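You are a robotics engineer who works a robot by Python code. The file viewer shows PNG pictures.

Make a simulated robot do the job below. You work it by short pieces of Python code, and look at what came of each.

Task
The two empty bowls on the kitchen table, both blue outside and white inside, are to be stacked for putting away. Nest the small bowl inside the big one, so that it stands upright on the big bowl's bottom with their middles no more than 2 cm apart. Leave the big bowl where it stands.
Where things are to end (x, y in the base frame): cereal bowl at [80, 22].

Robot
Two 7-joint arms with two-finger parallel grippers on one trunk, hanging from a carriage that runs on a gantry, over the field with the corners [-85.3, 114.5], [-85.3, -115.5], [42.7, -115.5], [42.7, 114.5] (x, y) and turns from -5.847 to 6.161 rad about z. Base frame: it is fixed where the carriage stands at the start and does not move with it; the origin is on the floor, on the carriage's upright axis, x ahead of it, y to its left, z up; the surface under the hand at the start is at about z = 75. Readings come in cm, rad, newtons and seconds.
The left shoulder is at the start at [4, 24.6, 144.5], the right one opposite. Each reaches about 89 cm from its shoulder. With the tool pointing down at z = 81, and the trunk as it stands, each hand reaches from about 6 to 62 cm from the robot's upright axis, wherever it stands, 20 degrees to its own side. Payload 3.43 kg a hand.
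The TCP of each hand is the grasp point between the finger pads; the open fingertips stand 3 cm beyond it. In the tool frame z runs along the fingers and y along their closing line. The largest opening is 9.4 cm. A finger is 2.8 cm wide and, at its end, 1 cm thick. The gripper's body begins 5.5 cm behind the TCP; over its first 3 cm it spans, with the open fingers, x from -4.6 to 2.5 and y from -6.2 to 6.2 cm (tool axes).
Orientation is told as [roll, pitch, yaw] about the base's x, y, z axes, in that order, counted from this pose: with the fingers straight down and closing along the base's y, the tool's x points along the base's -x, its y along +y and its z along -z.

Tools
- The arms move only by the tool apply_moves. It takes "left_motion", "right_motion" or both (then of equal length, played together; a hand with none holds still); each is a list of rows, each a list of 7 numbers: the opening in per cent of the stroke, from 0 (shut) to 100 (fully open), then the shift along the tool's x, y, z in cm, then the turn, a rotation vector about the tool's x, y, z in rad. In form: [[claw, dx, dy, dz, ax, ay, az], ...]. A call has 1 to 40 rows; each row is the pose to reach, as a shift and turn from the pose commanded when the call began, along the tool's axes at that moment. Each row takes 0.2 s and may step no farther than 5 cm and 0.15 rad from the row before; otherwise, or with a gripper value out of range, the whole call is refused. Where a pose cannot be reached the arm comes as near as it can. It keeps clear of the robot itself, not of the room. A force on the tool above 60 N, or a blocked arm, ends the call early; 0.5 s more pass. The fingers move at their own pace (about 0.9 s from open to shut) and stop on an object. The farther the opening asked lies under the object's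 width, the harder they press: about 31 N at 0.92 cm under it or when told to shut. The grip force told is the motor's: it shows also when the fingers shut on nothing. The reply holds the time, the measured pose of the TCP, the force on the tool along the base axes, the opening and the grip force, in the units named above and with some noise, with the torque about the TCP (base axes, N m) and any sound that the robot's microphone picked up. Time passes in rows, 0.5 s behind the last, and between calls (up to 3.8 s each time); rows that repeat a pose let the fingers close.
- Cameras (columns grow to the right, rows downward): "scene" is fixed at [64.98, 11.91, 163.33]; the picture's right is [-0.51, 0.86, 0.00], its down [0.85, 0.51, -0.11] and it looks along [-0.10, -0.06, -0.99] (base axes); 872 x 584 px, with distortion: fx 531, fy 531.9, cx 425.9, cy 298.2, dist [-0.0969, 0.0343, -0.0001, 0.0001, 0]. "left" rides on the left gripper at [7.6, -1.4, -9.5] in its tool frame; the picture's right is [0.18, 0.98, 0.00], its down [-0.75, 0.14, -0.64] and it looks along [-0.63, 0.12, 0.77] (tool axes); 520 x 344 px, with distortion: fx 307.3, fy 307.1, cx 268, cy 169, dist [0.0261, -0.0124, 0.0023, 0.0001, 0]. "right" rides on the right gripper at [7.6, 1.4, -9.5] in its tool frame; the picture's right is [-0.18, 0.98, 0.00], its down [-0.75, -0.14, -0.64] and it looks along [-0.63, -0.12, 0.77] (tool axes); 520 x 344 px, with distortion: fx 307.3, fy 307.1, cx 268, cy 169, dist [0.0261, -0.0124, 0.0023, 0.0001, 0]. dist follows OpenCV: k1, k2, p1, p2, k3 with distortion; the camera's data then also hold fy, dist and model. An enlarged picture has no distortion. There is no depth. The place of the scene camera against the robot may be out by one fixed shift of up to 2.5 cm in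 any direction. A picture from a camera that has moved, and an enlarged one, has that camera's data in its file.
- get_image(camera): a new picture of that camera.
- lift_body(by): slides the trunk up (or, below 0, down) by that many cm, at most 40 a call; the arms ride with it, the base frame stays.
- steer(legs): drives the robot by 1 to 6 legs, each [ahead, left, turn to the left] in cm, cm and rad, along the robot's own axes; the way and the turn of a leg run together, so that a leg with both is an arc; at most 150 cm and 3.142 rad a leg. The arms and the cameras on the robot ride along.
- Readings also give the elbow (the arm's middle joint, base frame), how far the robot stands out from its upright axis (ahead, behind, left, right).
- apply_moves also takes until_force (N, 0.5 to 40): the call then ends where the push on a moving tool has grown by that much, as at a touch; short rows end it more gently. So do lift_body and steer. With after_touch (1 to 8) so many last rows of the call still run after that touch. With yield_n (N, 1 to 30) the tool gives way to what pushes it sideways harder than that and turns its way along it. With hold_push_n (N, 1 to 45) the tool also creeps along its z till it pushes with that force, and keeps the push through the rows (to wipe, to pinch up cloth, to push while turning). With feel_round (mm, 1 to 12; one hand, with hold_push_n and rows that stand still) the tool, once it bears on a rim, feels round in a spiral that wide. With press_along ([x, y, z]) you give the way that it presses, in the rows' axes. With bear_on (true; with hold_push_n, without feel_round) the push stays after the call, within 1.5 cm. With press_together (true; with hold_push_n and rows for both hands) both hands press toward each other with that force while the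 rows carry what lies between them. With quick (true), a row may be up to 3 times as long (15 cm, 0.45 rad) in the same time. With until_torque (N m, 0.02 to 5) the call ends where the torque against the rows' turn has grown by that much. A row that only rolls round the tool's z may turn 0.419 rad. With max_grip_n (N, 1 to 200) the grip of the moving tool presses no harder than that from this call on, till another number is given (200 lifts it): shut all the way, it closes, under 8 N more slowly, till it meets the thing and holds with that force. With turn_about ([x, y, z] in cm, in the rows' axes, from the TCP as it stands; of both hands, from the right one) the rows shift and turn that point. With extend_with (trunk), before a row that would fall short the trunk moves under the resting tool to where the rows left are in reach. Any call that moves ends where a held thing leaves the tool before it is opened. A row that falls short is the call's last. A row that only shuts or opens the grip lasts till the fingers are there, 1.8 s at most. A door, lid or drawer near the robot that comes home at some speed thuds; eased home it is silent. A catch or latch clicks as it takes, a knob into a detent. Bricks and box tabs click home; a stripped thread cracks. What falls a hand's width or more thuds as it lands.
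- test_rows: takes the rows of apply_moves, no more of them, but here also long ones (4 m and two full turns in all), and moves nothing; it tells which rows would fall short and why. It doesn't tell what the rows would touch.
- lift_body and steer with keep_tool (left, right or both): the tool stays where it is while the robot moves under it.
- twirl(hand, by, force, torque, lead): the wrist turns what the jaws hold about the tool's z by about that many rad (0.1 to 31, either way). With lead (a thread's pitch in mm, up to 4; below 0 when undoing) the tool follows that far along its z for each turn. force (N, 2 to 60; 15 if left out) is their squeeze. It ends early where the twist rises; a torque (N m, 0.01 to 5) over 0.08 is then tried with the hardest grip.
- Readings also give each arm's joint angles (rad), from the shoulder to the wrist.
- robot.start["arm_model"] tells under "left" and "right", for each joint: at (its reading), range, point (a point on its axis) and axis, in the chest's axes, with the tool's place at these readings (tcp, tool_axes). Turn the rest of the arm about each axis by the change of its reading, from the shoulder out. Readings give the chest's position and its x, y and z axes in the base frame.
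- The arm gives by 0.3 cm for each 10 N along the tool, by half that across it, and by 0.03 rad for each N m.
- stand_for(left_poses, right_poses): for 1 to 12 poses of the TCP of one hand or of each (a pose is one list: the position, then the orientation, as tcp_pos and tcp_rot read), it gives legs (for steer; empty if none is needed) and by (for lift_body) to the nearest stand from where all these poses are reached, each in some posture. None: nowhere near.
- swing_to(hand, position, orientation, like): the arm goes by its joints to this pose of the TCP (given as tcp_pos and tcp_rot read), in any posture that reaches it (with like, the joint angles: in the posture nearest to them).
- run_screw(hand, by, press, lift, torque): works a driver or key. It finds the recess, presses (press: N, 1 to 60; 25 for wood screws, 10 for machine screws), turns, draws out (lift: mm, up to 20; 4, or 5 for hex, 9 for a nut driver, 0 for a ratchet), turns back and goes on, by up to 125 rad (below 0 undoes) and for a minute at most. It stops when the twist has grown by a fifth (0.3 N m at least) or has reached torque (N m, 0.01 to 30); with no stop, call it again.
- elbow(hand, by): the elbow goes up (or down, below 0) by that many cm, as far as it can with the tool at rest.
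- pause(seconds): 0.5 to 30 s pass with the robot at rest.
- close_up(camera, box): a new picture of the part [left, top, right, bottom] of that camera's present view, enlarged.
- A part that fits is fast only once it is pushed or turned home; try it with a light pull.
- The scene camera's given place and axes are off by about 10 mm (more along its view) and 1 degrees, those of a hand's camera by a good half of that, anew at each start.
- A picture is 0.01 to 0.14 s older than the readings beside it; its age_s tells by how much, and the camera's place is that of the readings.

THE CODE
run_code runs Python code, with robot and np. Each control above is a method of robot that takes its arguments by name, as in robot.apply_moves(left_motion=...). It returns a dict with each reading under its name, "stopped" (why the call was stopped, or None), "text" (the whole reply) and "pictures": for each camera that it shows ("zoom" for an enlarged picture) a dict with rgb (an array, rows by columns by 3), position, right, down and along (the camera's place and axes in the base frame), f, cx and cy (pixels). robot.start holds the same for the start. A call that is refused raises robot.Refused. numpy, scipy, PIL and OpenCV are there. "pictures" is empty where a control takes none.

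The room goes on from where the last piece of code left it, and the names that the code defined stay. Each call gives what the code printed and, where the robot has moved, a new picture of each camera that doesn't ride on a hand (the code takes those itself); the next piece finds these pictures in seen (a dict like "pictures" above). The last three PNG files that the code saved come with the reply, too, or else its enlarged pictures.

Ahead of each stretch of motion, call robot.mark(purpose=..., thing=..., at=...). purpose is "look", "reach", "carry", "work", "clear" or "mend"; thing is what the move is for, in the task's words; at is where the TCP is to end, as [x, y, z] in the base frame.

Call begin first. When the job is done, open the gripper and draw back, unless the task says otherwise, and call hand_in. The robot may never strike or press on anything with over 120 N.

Request:
begin()

```text
The code runs in /workdir/runs/start0.
t: 0.0
left_tcp_pos: [43.79, 28.15, 94.73]
left_tcp_rot: [-0.001, 0.001, -0.001]
left_contact_force: [-0.1, 0.1, 0.2]
left_ft_torque: [0.02, -0.02, 0.01]
left_grip_width: 9.37
left_gripper_force: 0.2
left_joint angles: [0.023, 0.01, 0.072, 1.714, 0.049, -1.738, -0.119]
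left_elbow: [7.86, 25.06, 110.91]
right_tcp_pos: [49.04, -12.6, 97.82]
right_tcp_rot: [0.0, 0.0, 0.0]
right_contact_force: [0.7, -0.2, -0.5]
right_ft_torque: [-0.06, 0.01, 0.03]
right_grip_width: 9.4
right_gripper_force: 0.1
right_joint angles: [0.22, -0.059, -0.25, 1.559, -0.009, -1.785, 0.267]
right_elbow: [14.41, -21.81, 112.31]
trunk travel left (down, up): [-67.8, 10.3]
robot x, y, heading: [0.1, -0.26, -0.001]
stands out: [53.8, 9.4, 34.3, 30.7]
chest position: [-0.04, 0.05, 144.56]
chest axes: [[1.0, 0.0, 0.0], [0.0, 1.0, 0.0], [0.0, 0.0, 1.0]]
at 0 s; pictures: scene
```

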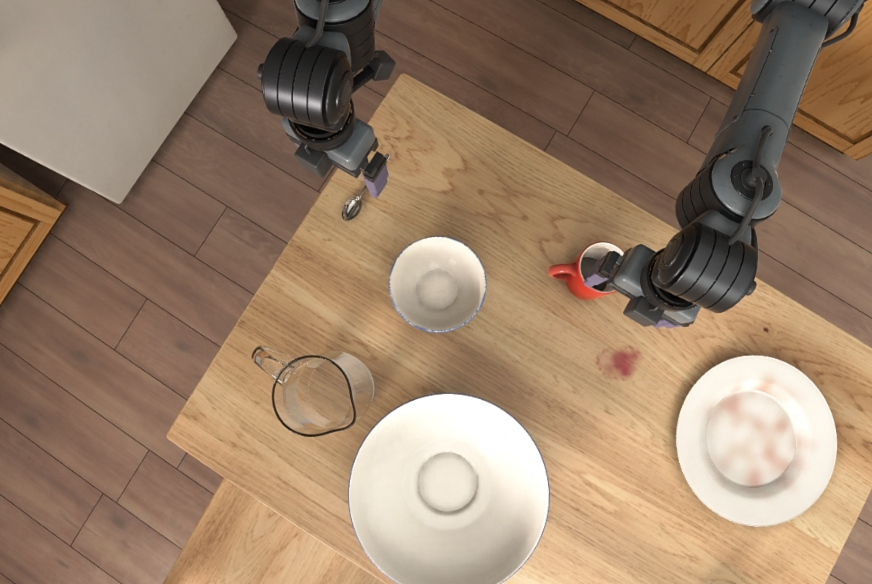

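```python
from PIL import Image
import cv2
print(robot.start.keys())
S=robot.get_image(camera="scene")['pictures']['scene']
print({k:v for k,v in S.items() if k!='rgb'})
L0=robot.get_image(camera="left")['pictures']['left']
R0=robot.get_image(camera="right")['pictures']['right']
for P in (L0,R0): print({k:v for k,v in P.items() if k!='rgb'})
Image.fromarray(L0['rgb']).resize((1040,688),Image.LANCZOS).save('l0.png')
Image.fromarray(R0['rgb']).resize((1040,688),Image.LANCZOS).save('r0.png')
Z=robot.close_up(camera="scene",box=[330,215,570,375])['pictures']['zoom']
print({k:v for k,v in Z.items() if k!='rgb'})
Image.fromarray(Z['rgb']).save('z0.png')
print(robot.start['arm_model'])
```

```text
dict_keys(['stopped', 'text', 't', 'left_tcp_pos', 'left_tcp_rot', 'left_contact_force', 'left_ft_torque', 'left_grip_width', 'left_gripper_force', 'left_joint angles', 'left_elbow', 'right_tcp_pos', 'right_tcp_rot', 'right_contact_force', 'right_ft_torque', 'right_grip_width', 'right_gripper_force', 'right_joint angles', 'right_elbow', 'trunk travel left (down, up)', 'robot x, y, heading', 'stands out', 'chest position', 'chest axes', 'pictures', 'arm_model'])
{'position': array([ 64.98,  11.91, 163.33]), 'right': array([-0.5127,  0.8586,  0.    ]), 'down': array([ 0.853 ,  0.5093, -0.1143]), 'along': array([-0.0981, -0.0586, -0.9934]), 'f': 531.0, 'cx': 425.9, 'cy': 298.2, 'fy': 531.9, 'dist': array([-0.0969,  0.0343, -0.0001,  0.0001,  0.    ]), 'model': 'radial', 'age_s': 0.067}
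{'position': array([ 36.37,  26.66, 104.11]), 'right': array([-1.848e-01,  9.828e-01,  7.000e-04]), 'down': array([0.7536, 0.1412, 0.6419]), 'along': array([ 0.6308,  0.1191, -0.7667]), 'f': 307.3, 'cx': 268.0, 'cy': 169.0, 'fy': 307.1, 'dist': array([ 0.0261, -0.0124,  0.0023,  0.0001,  0.    ]), 'model': 'radial', 'age_s': 0.053}
{'position': array([ 41.38, -11.09, 107.42]), 'right': array([ 0.1849,  0.9828, -0.0012]), 'down': array([ 0.7543, -0.1411,  0.6412]), 'along': array([ 0.63  , -0.1194, -0.7674]), 'f': 307.3, 'cx': 268.0, 'cy': 169.0, 'fy': 307.1, 'dist': array([ 0.0261, -0.0124,  0.0023,  0.0001,  0.    ]), 'model': 'radial', 'age_s': 0.054}
{'position': array([ 64.98,  11.91, 163.33]), 'right': array([-0.5127,  0.8586,  0.    ]), 'down': array([ 0.853 ,  0.5093, -0.1143]), 'along': array([-0.0981, -0.0586, -0.9934]), 'f': 1914.2, 'cx': 347.7, 'cy': 303.2, 'age_s': 0.067}
{'left': {'at': [0.02321, 0.00977, 0.07103, 1.71461, 0.048, -1.7387, -0.11851], 'range': [[-1.15192, 2.96706], [-0.40143, 2.56563], [-2.56563, 2.56563], [0.03491, 2.51327], [-1.46608, 1.46608], [-2.00713, 2.00713], [-3.00197, 3.00197]], 'point': [[4.0, 17.32, 0.0], [4.0, 24.62, 0.0], [4.24, 24.72, -10.16], [7.9, 25.17, -33.79], [36.26, 27.18, -32.16], [43.91, 28.09, -30.85], [43.91, 28.09, -36.35]], 'axis': [[0.0, -1.0, 0.0], [0.9997, 0.0, 0.0231], [-0.0231, -0.0097, 0.9997], [0.0711, -0.9974, -0.008], [-0.1658, -0.0198, 0.986], [0.1183, -0.993, 0.0], [0.0001, 0.0, 1.0]], 'slides': [False, False, False, False, False, False, False], 'tcp': [43.91, 28.09, -49.85], 'tool_axes': [[-1.0, -0.0001, 0.0001], [-0.0001, 1.0, 0.0], [-0.0001, 0.0, -1.0]]}, 'right': {'at': [0.21939, -0.05969, -0.25045, 1.55771, -0.00942, -1.78495, 0.26669], 'range': [[-1.15192, 2.96706], [-0.40143, 2.56563], [-2.56563, 2.56563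], [0.03491, 2.51327], [-1.46608, 1.46608], [-2.00713, 2.00713], [-3.00197, 3.00197]], 'point': [[4.0, -17.32, 0.0], [4.0, -24.62, 0.0], [6.21, -24.01, -9.9], [14.31, -21.82, -32.3], [41.7, -14.62, -29.34], [49.07, -12.61, -27.68], [49.07, -12.61, -33.18]], 'axis': [[0.0, -1.0, 0.0], [-0.976, 0.0, -0.2177], [0.2173, 0.0597, -0.9743], [0.2545, -0.9671, -0.0025], [0.205, 0.0565, -0.9771], [0.2634, -0.9647, -0.0005], [0.0, 0.0005, -1.0]], 'slides': [False, False, False, False, False, False, False], 'tcp': [49.07, -12.6, -46.68], 'tool_axes': [[-1.0, 0.0001, 0.0], [0.0001, 1.0, 0.0005], [0.0, 0.0005, -1.0]]}}
at 0 s; pictures: l0.png, r0.png, z0.png
```

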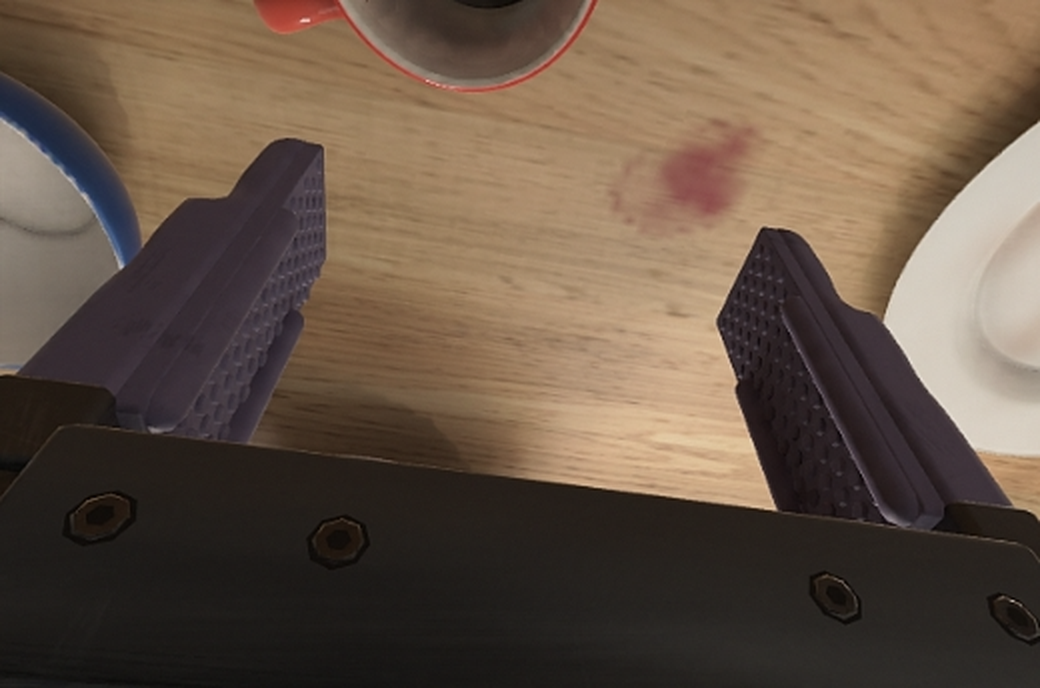

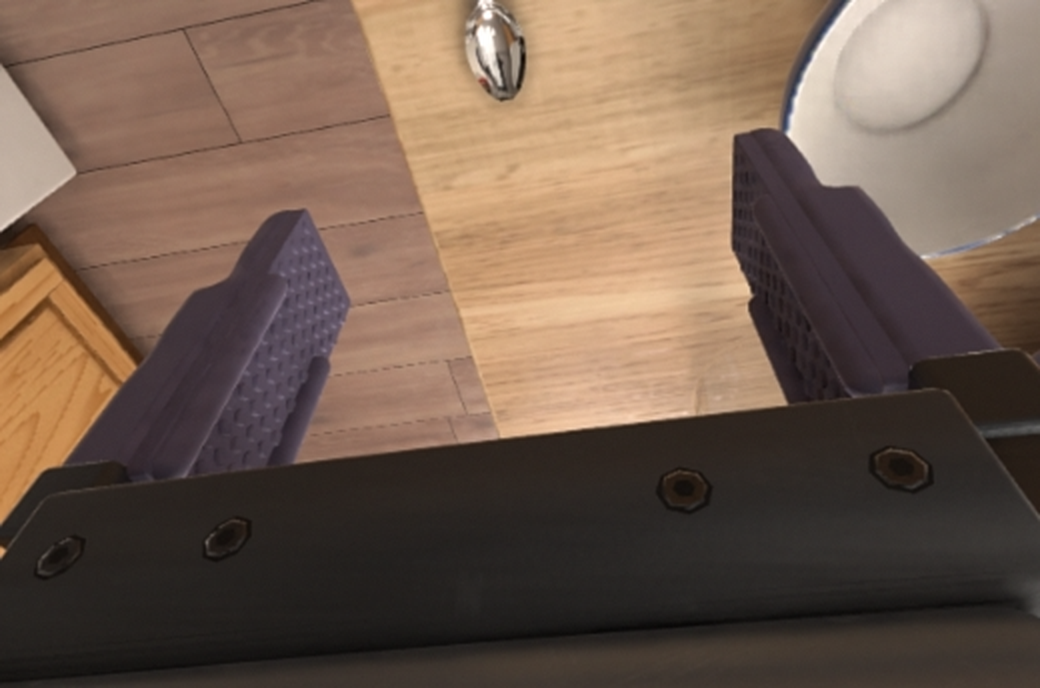

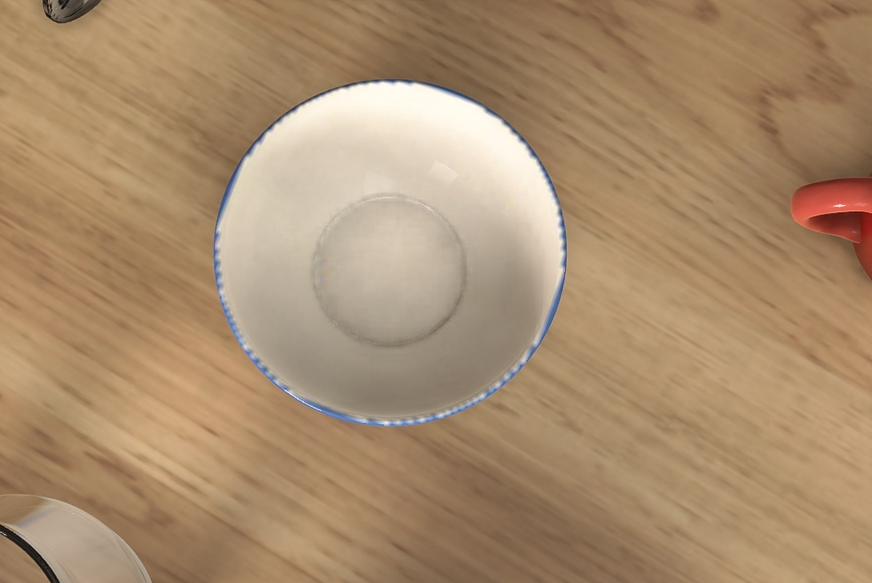

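```python
ZL=robot.close_up(camera="left",box=[0,20,240,200])['pictures']['zoom']
ZR=robot.close_up(camera="right",box=[320,0,520,150])['pictures']['zoom']
ZB=robot.close_up(camera="scene",box=[290,370,610,584])['pictures']['zoom']
for P,n in ((ZL,'zl'),(ZR,'zr'),(ZB,'zb')):
    print({k:v for k,v in P.items() if k!='rgb'},P['rgb'].shape)
    im=Image.fromarray(P['rgb'])
    if n!='zb': im=im.resize((im.width*2,im.height*2),Image.LANCZOS)
    im.save(n+'.png')
```

```text
{'position': array([ 36.37,  26.66, 104.11]), 'right': array([-1.848e-01,  9.828e-01,  7.000e-04]), 'down': array([0.7536, 0.1412, 0.6419]), 'along': array([ 0.6308,  0.1191, -0.7667]), 'f': 592.7, 'cx': 512.3, 'cy': 286.8, 'age_s': 0.053} (347, 520, 3)
{'position': array([ 41.38, -11.09, 107.42]), 'right': array([ 0.1849,  0.9828, -0.0012]), 'down': array([ 0.7543, -0.1411,  0.6412]), 'along': array([ 0.63  , -0.1194, -0.7674]), 'f': 712.3, 'cx': -88.9, 'cy': 390.6, 'age_s': 0.054} (347, 520, 3)
{'position': array([ 64.98,  11.91, 163.33]), 'right': array([-0.5127,  0.8586,  0.    ]), 'down': array([ 0.853 ,  0.5093, -0.1143]), 'along': array([-0.0981, -0.0586, -0.9934]), 'f': 1381.7, 'cx': 370.2, 'cy': -187.0, 'age_s': 0.067} (583, 872, 3)
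at 0 s; pictures: zl.png, zr.png, zb.png
```

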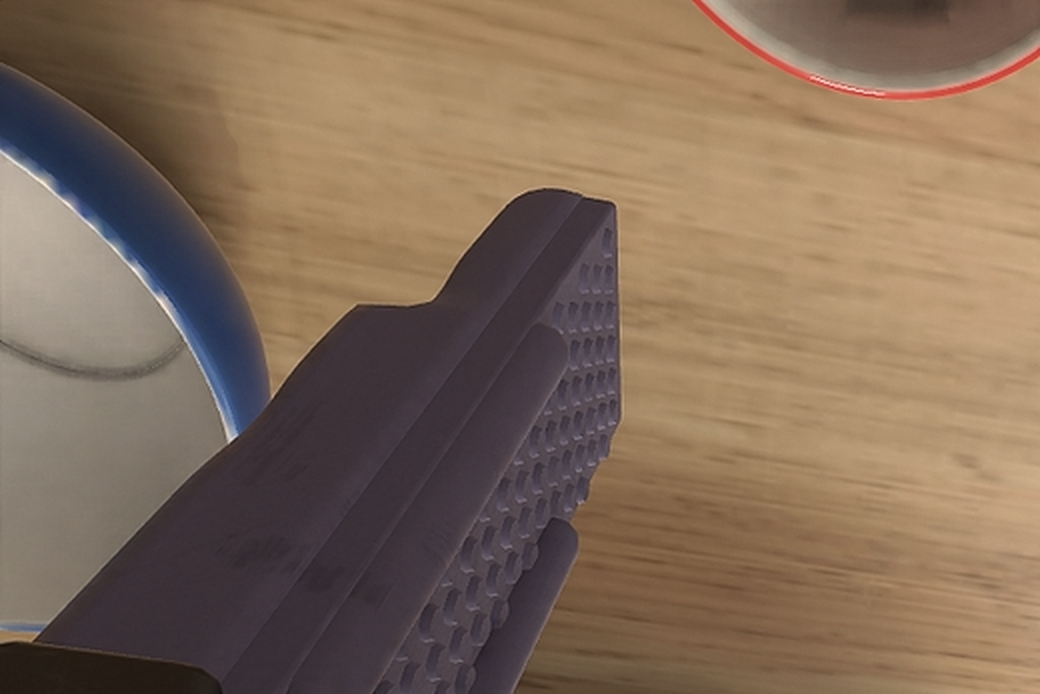

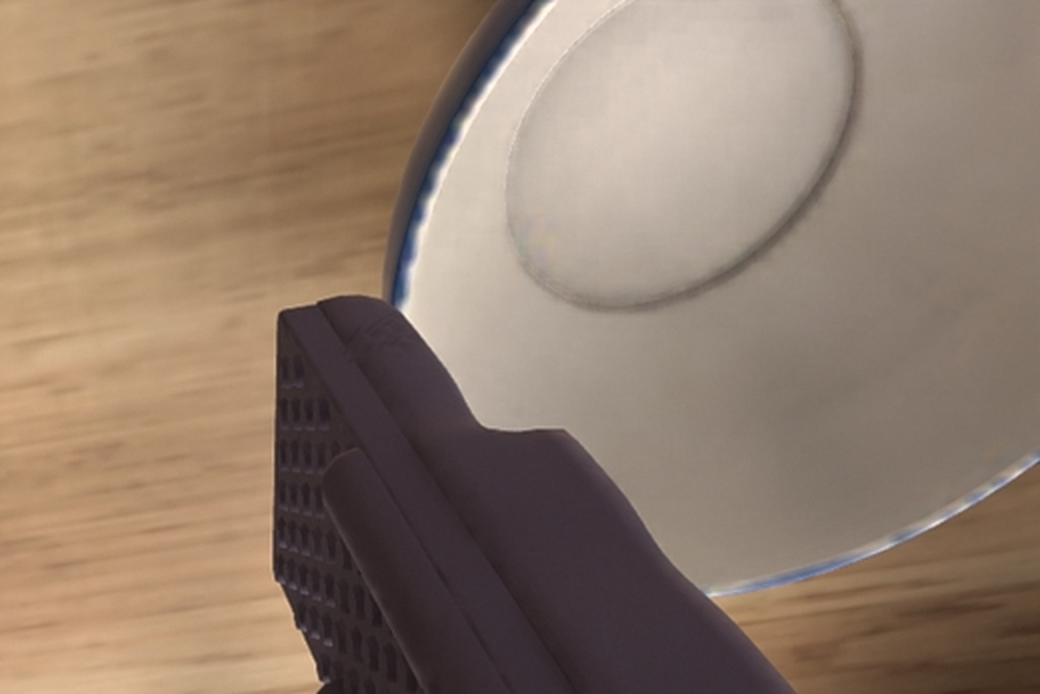

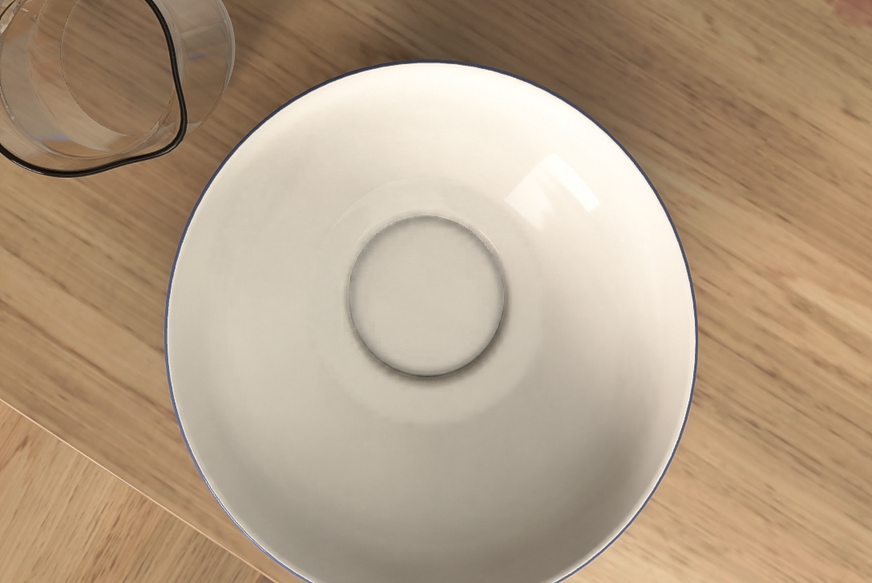

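```python
from scipy.optimize import least_squares
from scipy.spatial.transform import Rotation as Rot
from scipy import ndimage as ndi
def ray(P,uv):
    uv=np.atleast_2d(np.array(uv,float))
    f=P['f']; fy=P.get('fy',f)
    if 'dist' in P and P['dist'] is not None:
        K=np.array([[f,0,P['cx']],[0,fy,P['cy']],[0,0,1]])
        n=cv2.undistortPoints(uv.reshape(-1,1,2),K,np.array(P['dist'],float)).reshape(-1,2)
    else:
        n=np.c_[(uv[:,0]-P['cx'])/f,(uv[:,1]-P['cy'])/fy]
    return n[:,:1]*P['right']+n[:,1:]*P['down']+P['along']
def onz(P,uv,z,sh=0):
    d=ray(P,uv); o=P['position']+sh
    return o+d*((z-o[2])/d[:,2:3])
def proj(P,X,sh=0):
    X=np.atleast_2d(X)-(P['position']+sh)
    c=np.c_[X@P['right'],X@P['down'],X@P['along']]
    f=P['f']; fy=P.get('fy',f)
    K=np.array([[f,0,P['cx']],[0,fy,P['cy']],[0,0,1]])
    D=np.array(P['dist'],float) if P.get('dist') is not None else np.zeros(5)
    return cv2.projectPoints(c,np.zeros(3),np.zeros(3),K,D)[0].reshape(-1,2)
def fitc(p):
    A=np.c_[2*p[:,0],2*p[:,1],np.ones(len(p))]; b=(p[:,:2]**2).sum(1)
    s=np.linalg.lstsq(A,b,rcond=None)[0]; r=np.sqrt(s[2]+s[0]**2+s[1]**2)
    return s[0],s[1],r,np.std(np.hypot(p[:,0]-s[0],p[:,1]-s[1]))
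def radial(P,c,r0,r1,mode='wood',n=90):
    im=P['rgb'].astype(float); out=[]
    g=(im[...,0]-im[...,2])/(im.sum(2)+1) if mode=='wood' else im.mean(2)
    for a in np.linspace(0,2*np.pi,n,endpoint=False):
        r=np.arange(r0,r1,.25); u=c[0]+r*np.cos(a); v=c[1]+r*np.sin(a)
        if u.min()<0 or v.min()<0 or u.max()>im.shape[1]-1 or v.max()>im.shape[0]-1: continue
        s=ndi.map_coordinates(g,[v,u],order=1)
        if mode=='wood': i=np.argmax(ndi.gaussian_filter1d(s,3,order=1))
        else: i=np.argmin(ndi.gaussian_filter1d(s,4)-ndi.gaussian_filter1d(s,20))
        out.append((u[i],v[i]))
    return np.array(out)
sr=radial(Z,(390,253),165,185); sb=radial(Z,(389,270),68,84,'dark')
br=radial(ZB,(431,340),255,290); bb=radial(ZB,(427,296),70,92,'dark')
for z in (79,81,82,83,85,87): print(z,'small',np.round(fitc(onz(Z,sr,z)),2),'big',np.round(fitc(onz(ZB,br,z)),2))
for z in (75,76,77): print(z,'small b',np.round(fitc(onz(Z,sb,z)),2),'big b',np.round(fitc(onz(ZB,bb,z)),2))
lr=np.array([(3,148),(50,178),(100,226),(140,268),(175,312),(205,365),(232,425),(5,629),(35,630)])/2
rr=np.array([(545,2),(500,55),(460,115),(430,180),(405,250),(395,300),(715,597),(800,581),(900,542),(980,500),(1037,462)])/2
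rb=np.array([(625,3),(560,60),(520,125),(506,200),(530,272),(580,303),(630,310),(700,290),(770,240),(830,165),(857,80),(845,15)])/2
lb=np.array([(2,343),(50,367),(100,376),(150,368),(183,347)])/2
for z in (79,80,81,82,83,85): print(z,'L',np.round(fitc(onz(ZL,lr,z)),2),'R',np.round(fitc(onz(ZR,rr,z)),2))
for z in (75,76,77): print(z,'Lb',np.round(fitc(onz(ZL,lb,z)),2),'Rb',np.round(fitc(onz(ZR,rb,z)),2))
```

```text
79 small [5.366e+01 7.330e+00 7.840e+00 3.000e-02] big [8.118e+01 2.572e+01 1.575e+01 3.000e-02]
81 small [5.393e+01 7.440e+00 7.650e+00 3.000e-02] big [8.079e+01 2.539e+01 1.538e+01 3.000e-02]
82 small [5.407e+01 7.490e+00 7.560e+00 3.000e-02] big [8.060e+01 2.523e+01 1.519e+01 3.000e-02]
83 small [5.42e+01 7.54e+00 7.46e+00 3.00e-02] big [8.041e+01 2.506e+01 1.500e+01 3.000e-02]
85 small [5.447e+01 7.650e+00 7.280e+00 3.000e-02] big [8.002e+01 2.474e+01 1.463e+01 3.000e-02]
87 small [5.474e+01 7.760e+00 7.090e+00 3.000e-02] big [7.964e+01 2.441e+01 1.426e+01 3.000e-02]
75 small b [53.97  7.62  3.46  0.12] big b [8.034e+01 2.513e+01 4.780e+00 4.000e-02]
76 small b [54.09  7.66  3.42  0.12] big b [8.016e+01 2.498e+01 4.720e+00 4.000e-02]
77 small b [54.21  7.71  3.39  0.12] big b [7.999e+01 2.483e+01 4.670e+00 4.000e-02]
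79 L [5.595e+01 1.670e+00 8.520e+00 4.000e-02] R [5.487e+01 6.440e+00 8.200e+00 2.000e-02]
80 L [5.517e+01 2.660e+00 8.180e+00 4.000e-02] R [5.439e+01 5.830e+00 7.910e+00 2.000e-02]
81 L [5.439e+01 3.660e+00 7.840e+00 3.000e-02] R [5.392e+01 5.210e+00 7.620e+00 2.000e-02]
82 L [5.361e+01 4.650e+00 7.500e+00 3.000e-02] R [5.344e+01 4.590e+00 7.330e+00 2.000e-02]
83 L [5.283e+01 5.650e+00 7.160e+00 3.000e-02] R [5.297e+01 3.980e+00 7.040e+00 2.000e-02]
85 L [5.127e+01 7.640e+00 6.480e+00 3.000e-02] R [5.202e+01 2.740e+00 6.470e+00 2.000e-02]
75 Lb [5.446e+01 3.970e+00 3.550e+00 4.000e-02] Rb [5.387e+01 5.300e+00 3.530e+00 3.000e-02]
76 Lb [5.384e+01 4.750e+00 3.420e+00 4.000e-02] Rb [5.348e+01 4.790e+00 3.430e+00 3.000e-02]
77 Lb [5.322e+01 5.530e+00 3.300e+00 4.000e-02] Rb [5.31e+01 4.29e+00 3.32e+00 3.00e-02]
at 0 s; pictures: none, as the robot has not moved
```

```python
np.set_printoptions(suppress=True,precision=3)
ZJ=robot.close_up(camera="scene",box=[220,325,420,459])['pictures']['zoom']
Image.fromarray(ZJ['rgb']).save('zj.png')
ZH=robot.close_up(camera="scene",box=[200,20,500,221])['pictures']['zoom']
Image.fromarray(ZH['rgb']).save('zh.png')
# silhouette rays of outer wall -> curves in (r,z)
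ls=np.array([(2,63),(50,87),(100,121),(150,168),(200,228),(235,285),(260,345),(271,395)])/2
rs=np.array([(497,2),(465,45),(435,100),(408,165),(390,235),(384,290)])/2
import matplotlib; matplotlib.use('Agg')
import matplotlib.pyplot as plt
plt.figure(figsize=(7,7))
zz=np.linspace(74.5,83,60)
for P,pts,c,col in ((ZL,ls,(53.61,4.65),'b'),(ZR,rs,(53.44,4.59),'r')):
    for p in pts:
        X=np.vstack([onz(P,p,z) for z in zz])
        plt.plot(np.hypot(X[:,0]-c[0],X[:,1]-c[1]),zz,col,lw=.6)
plt.plot([7.42,3.42],[82,76],'ko');plt.xlim(0,9);plt.ylim(74.5,83.5);plt.grid();plt.savefig('prof.png')
```

```text
Traceback (most recent call last):
  File "code4", line 10, in <module>
    import matplotlib; matplotlib.use('Agg')
    ^^^^^^^^^^^^^^^^^
ModuleNotFoundError: No module named 'matplotlib'
at 0 s; pictures: zj.png, zh.png
```

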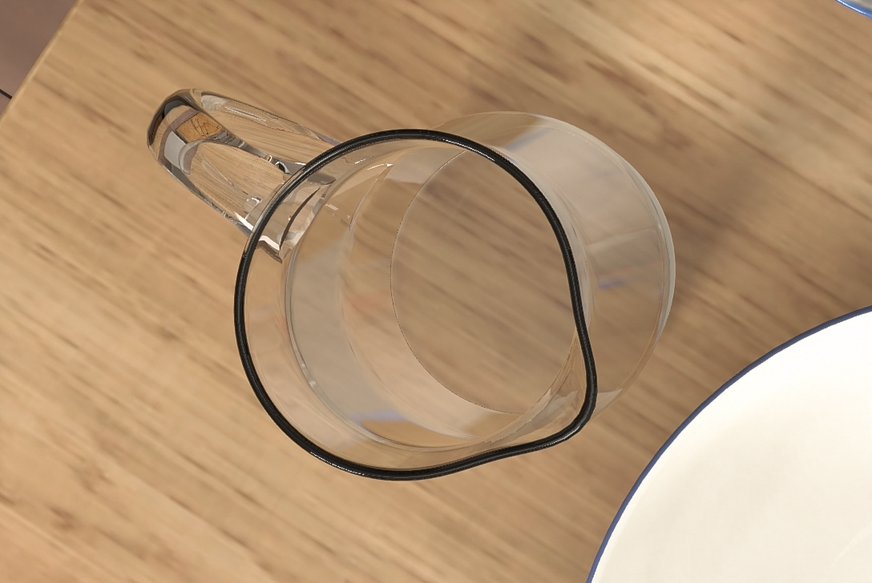

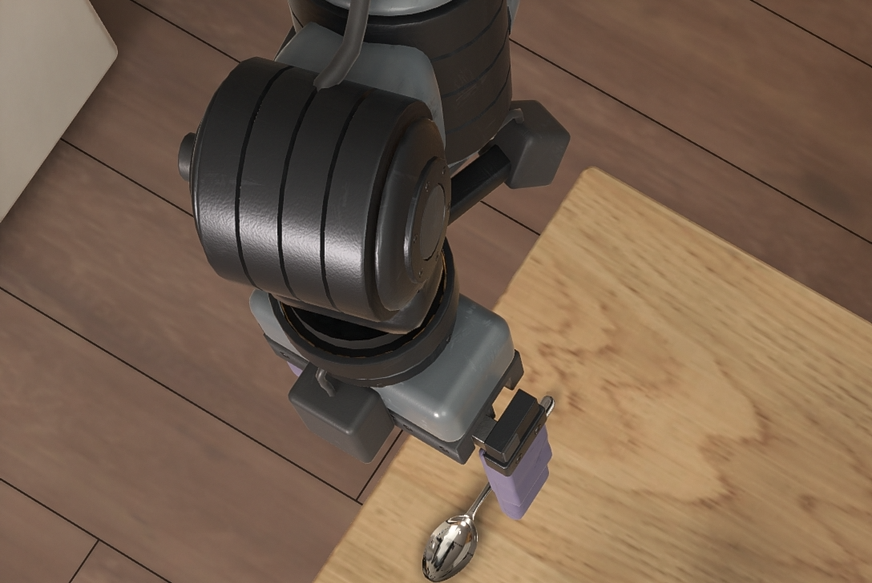

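```python
for z in np.arange(75,82.6,.5):
    o=[]
    for P,pts,c in ((ZL,ls,(53.61,4.65)),(ZR,rs,(53.44,4.59))):
        X=onz(P,pts,z); r=np.hypot(X[:,0]-c[0],X[:,1]-c[1]); o.append((round(r.min(),2),int(r.argmin())))
    print(z,o)
sh=np.array([-.55,-2.85,-.5])
jr=np.array([(410,130),(330,151),(262,215),(235,310),(265,408),(330,466),(400,479),(490,150),(555,212)])
jb=np.array([(520,111),(600,139),(655,195),(676,265),(660,335),(391,275),(420,190),(430,370),(510,412)])
print('jug base',np.array(fitc(onz(ZJ,jb,75.3,sh))))
for z in (86,88,90,92,94,96): print(z,np.array(fitc(onz(ZJ,jr,z,sh))),onz(ZJ,[(585,425),(160,110)],z,sh)[:,:2].ravel())
print('table',onz(S,[(402,73),(167,436),(871,345)],75,sh))
print('mug',onz(S,[(602,267)],84,sh),'plate',onz(S,[(756,440)],77,sh))
for pose in ([79.7,14.7,82,0.25,0,0],[53.5,-2.7,81,.25,0,0]):
    print(robot.stand_for(right_poses=[pose])['text'])
print(robot.stand_for(right_poses=[[79.7,14.7,82,0.25,0,0],[53.5,-2.7,81,.25,0,0],[53.5,-2.7,95,.25,0,0],[79.7,14.7,97,0.25,0,0]])['text'])
print(robot.stand_for(left_poses=[[79.7,29.4,82,-0.25,0,0],[53.5,11.8,81,-.25,0,0],[53.5,11.8,95,-.25,0,0],[79.7,29.4,97,-0.25,0,0]])['text'])
```

```text
75.0 [(np.float64(3.5), 3), (np.float64(4.69), 0)]
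75.5 [(np.float64(3.92), 3), (np.float64(4.92), 0)]
76.0 [(np.float64(4.34), 3), (np.float64(5.15), 0)]
76.5 [(np.float64(4.76), 3), (np.float64(5.39), 0)]
77.0 [(np.float64(5.17), 4), (np.float64(5.62), 0)]
77.5 [(np.float64(5.57), 4), (np.float64(5.85), 2)]
78.0 [(np.float64(5.97), 4), (np.float64(6.07), 2)]
78.5 [(np.float64(6.36), 5), (np.float64(6.29), 2)]
79.0 [(np.float64(6.74), 6), (np.float64(6.51), 3)]
79.5 [(np.float64(7.05), 7), (np.float64(6.72), 4)]
80.0 [(np.float64(7.32), 7), (np.float64(6.9), 5)]
80.5 [(np.float64(7.61), 7), (np.float64(7.06), 5)]
81.0 [(np.float64(7.92), 7), (np.float64(7.22), 5)]
81.5 [(np.float64(8.24), 7), (np.float64(7.39), 5)]
82.0 [(np.float64(8.58), 7), (np.float64(7.57), 5)]
82.5 [(np.float64(8.93), 7), (np.float64(7.75), 5)]
jug base [75.453 -0.547  5.504  0.175]
86 [77.383 -2.325  5.792  0.027] [ 77.708   4.903  76.196 -12.983]
88 [77.046 -2.029  5.642  0.026] [ 77.362   5.011  75.89  -12.409]
90 [76.709 -1.732  5.491  0.026] [ 77.017   5.119  75.583 -11.835]
92 [76.372 -1.436  5.34   0.025] [ 76.671   5.227  75.277 -11.262]
94 [76.034 -1.139  5.189  0.024] [ 76.325   5.336  74.971 -10.688]
96 [75.697 -0.843  5.038  0.023] [ 75.98    5.444  74.664 -10.114]
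table [[ 23.318 -20.452  75.   ]
 [ 97.577 -21.265  75.   ]
 [ 23.017  74.717  75.   ]]
mug [[38.82  24.961 84.   ]] plate [[48.262 62.517 77.   ]]
legs: [[30.0, 15.0, 0.0]]
by: -20.0
legs: []
by: -30.0
legs: [[22.5, 22.5, 0.0]]
by: -30.0
legs: [[22.5, 0.0, 0.0]]
by: -30.0
at 0 s; pictures: scene
```

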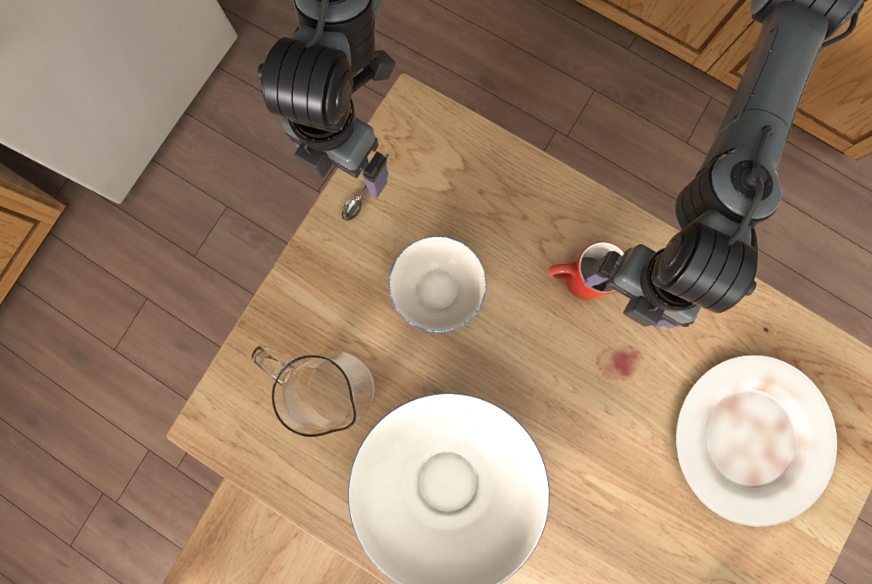

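```python
RB=np.diag([-1.,1,-1])
def Rm(rpy): return Rot.from_euler('xyz',rpy).as_matrix()@RB
def rows_from(p0,R0_,poses):
    return [[float(g)]+list(map(float,R0_.T@(p-p0)))+list(map(float,Rot.from_matrix(R0_.T@R).as_rotvec())) for g,p,R in poses]
def ease(n): 
    t=np.arange(1,n+1)/n; return t*t*(3-2*t)
def slerp(Ra,Rb,s): return Ra@Rot.from_rotvec(s*Rot.from_matrix(Ra.T@Rb).as_rotvec()).as_matrix()
def bez(pts,s):
    pts=[np.array(p,float) for p in pts]
    while len(pts)>1: pts=[a*(1-s)+b*s for a,b in zip(pts[:-1],pts[1:])]
    return pts[0]
ang=np.radians(-150); u=np.array([np.cos(ang),np.sin(ang),0]); tilt=0.28
Rg=Rm([tilt,0,ang+np.pi/2])
cs=np.array([53.52,4.62,82.0])
pg=cs+7.3*u+0.1*Rg[:,2]
ppre=pg-6.5*Rg[:,2]
p0=np.array([49.05,-12.6,97.83]); R0_=Rm([0,0,0])
poses=[(100-52*s,bez([p0,ppre-6*Rg[:,2],ppre],s),slerp(R0_,Rg,s)) for s in ease(13)]
rows1=rows_from(p0,R0_,poses)
print(pg,ppre,Rg)
ext=poses+[(48,pg,Rg),(48,pg+[0,0,6],Rg),(48,pg+[0,4,13],Rg),(48,pg+[0,4,1],Rg)]
print(robot.test_rows(right_motion=rows_from(p0,R0_,ext))['text'])
```

```text
[47.222  0.984 81.904] [45.666  0.086 88.151] [[-0.5    0.832  0.239]
 [ 0.866  0.481  0.138]
 [ 0.     0.276 -0.961]]
every row is in reach
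at 0 s; pictures: scene
```

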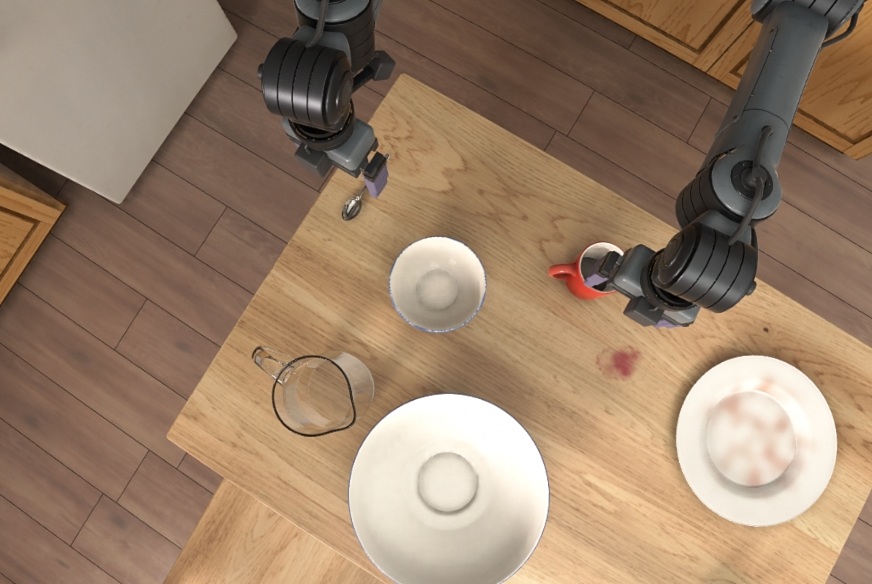

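```python
robot.mark(purpose="reach",thing="small bowl",at=list(map(float,pg)))
r=robot.apply_moves(right_motion=rows1); print(r['text'])
R1=robot.get_image(camera="right")['pictures']['right']
def circ(c,rad,n=120):
    a=np.linspace(0,2*np.pi,n); return np.array(c)+rad*np.c_[np.cos(a),np.sin(a),0*a]
def overlay(P,sets,name,sc=2,sh=0):
    im=np.array(Image.fromarray(P['rgb']).resize((P['rgb'].shape[1]*sc,P['rgb'].shape[0]*sc),Image.LANCZOS))
    for X in sets:
        for q in proj(P,X,sh):
            if abs(q).max()<3000: cv2.circle(im,(int((q[0]+.5)*sc),int((q[1]+.5)*sc)),1,(0,255,0),-1)
    Image.fromarray(im).save(name)
overlay(R1,[circ(cs,7.42),circ([53.6,4.7,76],3.42)],'r1.png')
```

```text
t: 3.5
left_tcp_pos: [43.79, 28.15, 94.73]
left_tcp_rot: [-0.001, 0.001, -0.001]
left_contact_force: [0.2, 0.4, 0.0]
left_ft_torque: [-0.02, 0.01, -0.01]
left_grip_width: 9.37
left_gripper_force: 0.1
left_joint angles: [0.023, 0.01, 0.072, 1.716, 0.049, -1.74, -0.119]
left_elbow: [8.01, 25.07, 110.69]
right_tcp_pos: [45.74, 0.19, 88.1]
right_tcp_rot: [0.278, -0.002, -1.05]
right_contact_force: [0.2, 0.3, 0.4]
right_ft_torque: [0.03, 0.0, 0.02]
right_grip_width: 4.5
right_gripper_force: 0.1
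right_joint angles: [0.075, -0.14, -0.496, 1.389, 0.248, -1.236, 1.297]
right_elbow: [9.38, -18.36, 111.16]
right joints allow a turn about the tool's z of: [0.175, -6.283]
trunk travel left (down, up): [-67.8, 10.3]
robot x, y, heading: [0.1, -0.26, -0.001]
stands out: [49.8, 9.4, 34.3, 31.1]
chest position: [-0.04, 0.05, 144.53]
chest axes: [[1.0, 0.0, 0.0], [0.0, 1.0, 0.0], [0.0, 0.0, 1.0]]
at 3 s; pictures: scene, r1.png
```

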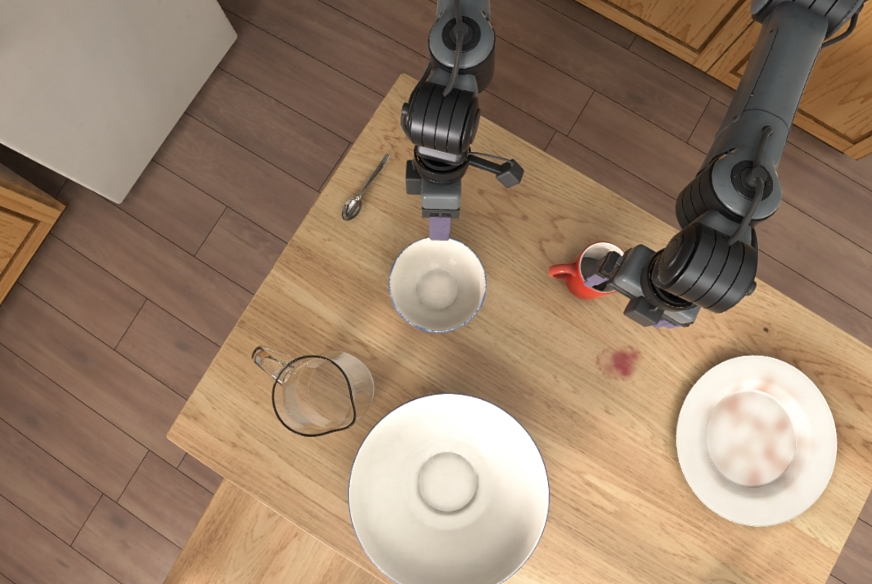

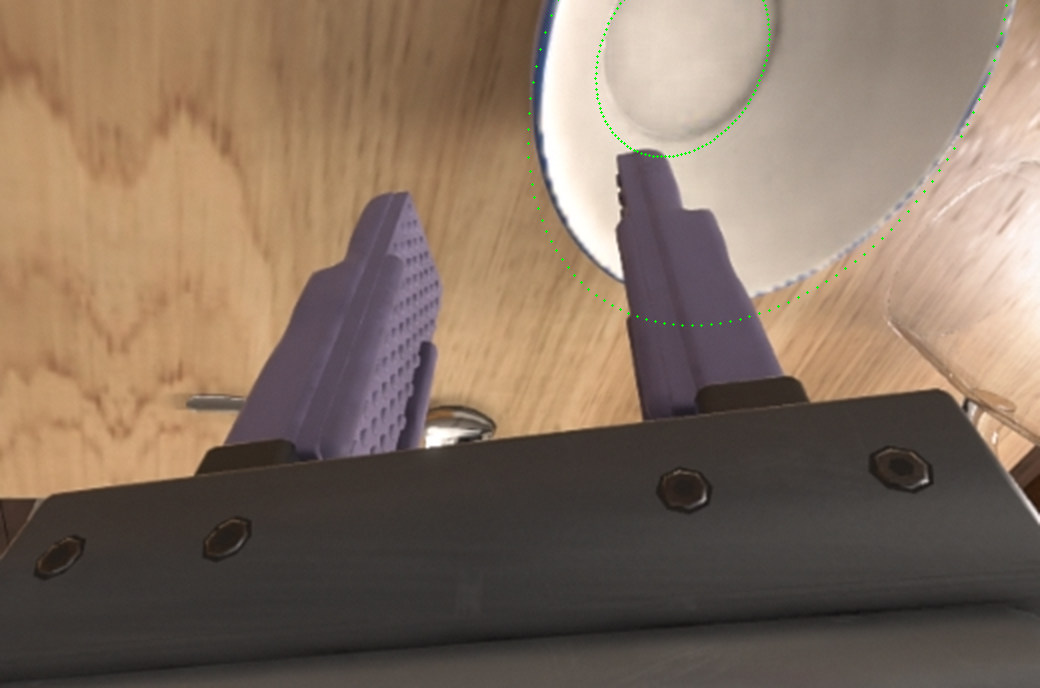

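```python
r1r=np.array([(553,3),(543,50),(537,110),(542,165),(560,218),(590,258),(618,279),(760,294),(800,279),(850,249),(900,207),(950,146),(990,73),(1012,8)])/2-.25
r1b=np.array([(625,5),(606,55),(612,100),(640,130),(680,140),(720,128),(755,88),(775,40),(778,5)])/2-.25
S1=seen['scene']
ZS=robot.close_up(camera="scene",box=[320,130,530,270])['pictures']['zoom']
Image.fromarray(ZS['rgb']).save('zs.png')
ZF=robot.close_up(camera="right",box=[150,50,390,210])['pictures']['zoom']
Image.fromarray(ZF['rgb']).resize((1040,694),Image.LANCZOS).save('zf.png')
for z in (80,81,81.5,82,82.5,83): print(z,np.array(fitc(onz(R1,r1r,z))),np.array(fitc(onz(ZR,rr,z))),np.array(fitc(onz(ZL,lr,z))))
for z in (75,75.5,76,77): print(z,np.array(fitc(onz(R1,r1b,z))),np.array(fitc(onz(ZR,rb,z))))
pt=np.array(r['right_tcp_pos']);Rt=Rm(r['right_tcp_rot'])
for P,p,R,w in ((R1,pt,Rt,2.25),(R0,p0,R0_,4.7),(L0,np.array([43.79,28.15,94.73]),R0_,4.7)):
    print(2*proj(P,np.array([p+R@np.array([x,y,3]) for y in (-w,w) for x in (1.4,-1.4)])).ravel())
```

```text
80 [54.983  5.322  8.22   0.02 ] [54.391  5.826  7.909  0.024] [55.166  2.664  8.179  0.036]
81 [54.182  5.373  7.759  0.019] [53.917  5.209  7.62   0.023] [54.387  3.659  7.84   0.035]
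81.5 [53.782  5.399  7.529  0.018] [53.679  4.901  7.476  0.022] [53.997  4.157  7.67   0.034]
82 [53.382  5.425  7.298  0.018] [53.442  4.593  7.332  0.022] [53.607  4.654  7.501  0.033]
82.5 [52.981  5.45   7.068  0.017] [53.205  4.284  7.187  0.022] [53.217  5.152  7.331  0.033]
83 [52.581  5.476  6.837  0.017] [52.968  3.976  7.043  0.021] [52.827  5.649  7.162  0.032]
75 [54.349  5.215  3.478  0.067] [53.867  5.296  3.534  0.029]
75.5 [54.05   5.237  3.402  0.065] [53.675  5.043  3.48   0.029]
76 [53.751  5.26   3.326  0.064] [53.482  4.791  3.425  0.029]
77 [53.154  5.305  3.174  0.061] [53.097  4.285  3.316  0.028]
[432.571 212.092 463.708 307.281 627.795 179.14  637.544 281.431]
[324.386 232.353 367.504 324.555 736.845 161.603 734.344 269.13 ]
[331.734 153.838 334.756 264.61  754.111 226.835 709.323 321.515]
at 3 s; pictures: zs.png, zf.png
```

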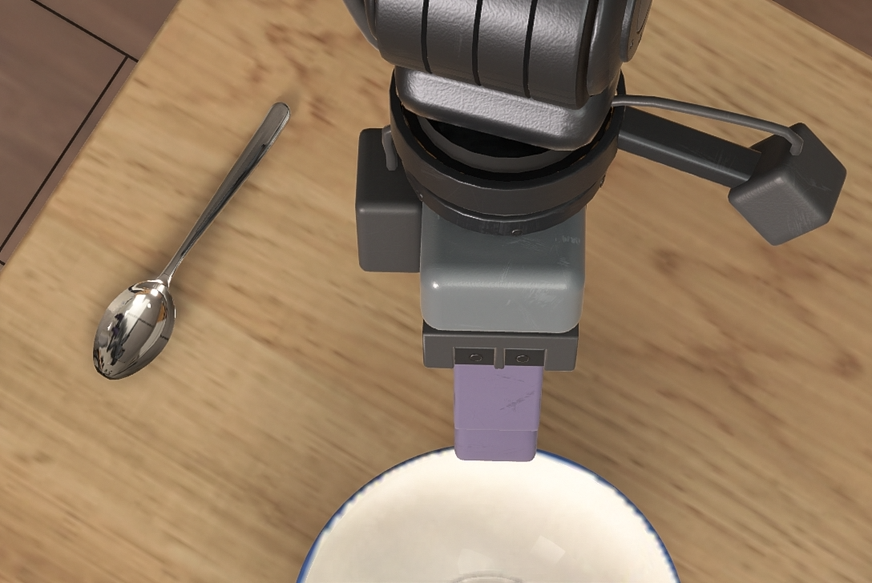

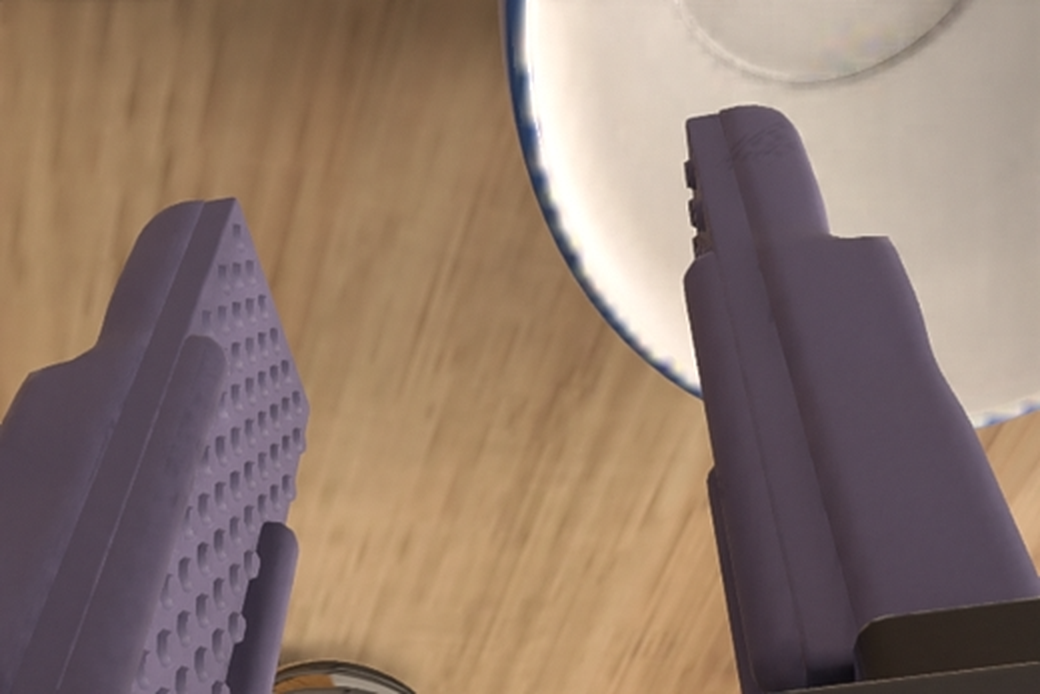

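```python
def corr(P,e,Rtool=np.eye(3)):
    Q=dict(P); dR=Rot.from_rotvec(Rtool@e[3:]).as_matrix()
    Q['position']=P['position']+Rtool@e[:3]
    for k in ('right','down','along'): Q[k]=dR@P[k]
    return Q
pl0=np.array([43.82,28.13,94.73])
def cres(P,uv,c,z,rad,sig):
    X=onz(P,uv,z); return (np.hypot(X[:,0]-c[0],X[:,1]-c[1])-rad)/sig
def res(x):
    c=x[:2];zr,rr_,zb,rb_=x[2:6];eR=x[6:12];eL=x[12:18];eS=x[18:24];fw,fo,fz=x[24:27];cb=x[27:29];zR,rR,zB,rB=x[29:33]
    o=[cres(corr(R1,eR,Rt),r1r,c,zr,rr_,.06),cres(corr(ZR,eR,R0_),rr,c,zr,rr_,.08),cres(corr(ZL,eL,R0_),lr,c,zr,rr_,.08),cres(corr(Z,eS),sr[::5],c,zr,rr_+.07,.08),
       cres(corr(R1,eR,Rt),r1b,c,zb,rb_,.12),cres(corr(ZR,eR,R0_),rb,c,zb,rb_,.1),cres(corr(ZL,eL,R0_),lb,c,zb,rb_,.1),cres(corr(Z,eS),sb[::5],c,zb,rb_,.15),
       cres(corr(ZB,eS),br[::4],cb,zR,rR,.08),cres(corr(ZB,eS),bb[::5],cb,zB,rB,.08)]
    for P,e,p,R,w,obs in ((R1,eR,pt,Rt,2.25,[(408,192),(441,290),(617,156)]),(R0,eR,p0,R0_,4.7,[(305,210),(350,303),(735,137),(733,250)]),(L0,eL,pl0,R0_,4.69,[(323,145),(325,260),(763,228),(717,322)])):
        q=2*proj(corr(P,e,R),np.array([p+R@np.array([xx,y,fz]) for y in (-w-fo,w+fo) for xx in (fw,-fw)]))+.5
        o.append((q[:len(obs)]-np.array(obs)).ravel()/4)
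    o.append((proj(corr(ZS,eS),pt+Rt@np.array([0,2.25+.9,fz-.1]))[0]-[496,461])/4)
    o+= [eR[:3]/.4,eR[3:]/.01,eL[:3]/.4,eL[3:]/.01,eS[:3]/1.7,eS[3:]/.017,[(fw-1.4)/.1,(fo-.15)/.15,(fz-3)/.1,(zb-75.8)/.5,(zB-zb-.2)/.3]]
    return np.concatenate(o)
x0=np.r_[53.5,5,82,7.4,76,3.4,np.zeros(18),1.4,.15,3,80,22,84,14.8,76,4.7]
sol=least_squares(res,x0,loss='soft_l1');x=sol.x
sd=np.sqrt(np.diag(np.linalg.inv(sol.jac.T@sol.jac)))
print(sol.cost,'small',x[:6],sd[:6],'\nR',x[6:12],'\nL',x[12:18],'\nS',x[18:24],'\nf',x[24:27],'\nbig',x[27:],sd[27:])
```

```text
19.682507651345034 small [54.093  4.9   81.764  7.405 75.97   3.418] [0.072 0.069 0.19  0.029 0.219 0.027] 
R [-0.516  0.318 -0.084  0.008 -0.004 -0.003] 
L [-0.275 -0.023  0.172  0.001  0.003 -0.009] 
S [-0.028 -0.915 -1.288 -0.02   0.001  0.008] 
f [1.387 0.14  3.003] 
big [79.635 22.159 84.326 14.444 76.175  4.614] [0.358 0.468 0.449 0.134 0.371 0.039]
at 3 s; pictures: none, as the robot has not moved
```

```python
eR=x[6:12].copy();eL=x[12:18].copy();eS=x[18:24].copy()
cs=np.array([x[0],x[1],x[2]]); cbig=x[27:29].copy()
pg=cs+7.32*u+0.1*Rg[:,2]
poses=[(48-18*s*s,ppre+(pg-ppre)*s,Rg) for s in ease(6)]+[(0,pg,Rg)]
robot.mark(purpose="reach",thing="small bowl",at=list(map(float,pg)))
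r=robot.apply_moves(right_motion=rows_from(ppre,Rg,poses)); print(r['text'])
R2=robot.get_image(camera="right")['pictures']['right']
p2=np.array(r['right_tcp_pos']);Rt2=Rm(r['right_tcp_rot'])
overlay(corr(R2,eR,Rt2),[circ(cs,7.4),circ([cs[0],cs[1],76],3.42)],'r2.png')
```

```text
t: 6.0
left_tcp_pos: [43.77, 28.15, 94.73]
left_tcp_rot: [-0.001, 0.001, -0.001]
left_contact_force: [-0.2, 0.5, -0.7]
left_ft_torque: [0.0, 0.0, 0.03]
left_grip_width: 9.37
left_gripper_force: 0.0
left_joint angles: [0.023, 0.01, 0.072, 1.716, 0.049, -1.74, -0.119]
left_elbow: [8.01, 25.07, 110.69]
right_tcp_pos: [47.83, 1.34, 81.7]
right_tcp_rot: [0.27, 0.006, -1.052]
right_contact_force: [-0.1, -0.2, -0.4]
right_ft_torque: [-0.12, 0.22, -0.01]
right_grip_width: 1.29
right_gripper_force: 30.9
right_joint angles: [0.209, -0.173, -0.466, 1.035, 0.082, -1.026, 1.459]
right_elbow: [13.63, -17.25, 112.87]
right joints allow a turn about the tool's z of: [0.0, -6.283]
trunk travel left (down, up): [-67.8, 10.3]
robot x, y, heading: [0.1, -0.26, -0.001]
stands out: [51.8, 9.4, 34.3, 31.2]
chest position: [-0.05, 0.05, 144.53]
chest axes: [[1.0, 0.0, -0.0002], [0.0, 1.0, 0.0], [0.0002, 0.0, 1.0]]
at 6 s; pictures: scene, r2.png
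```

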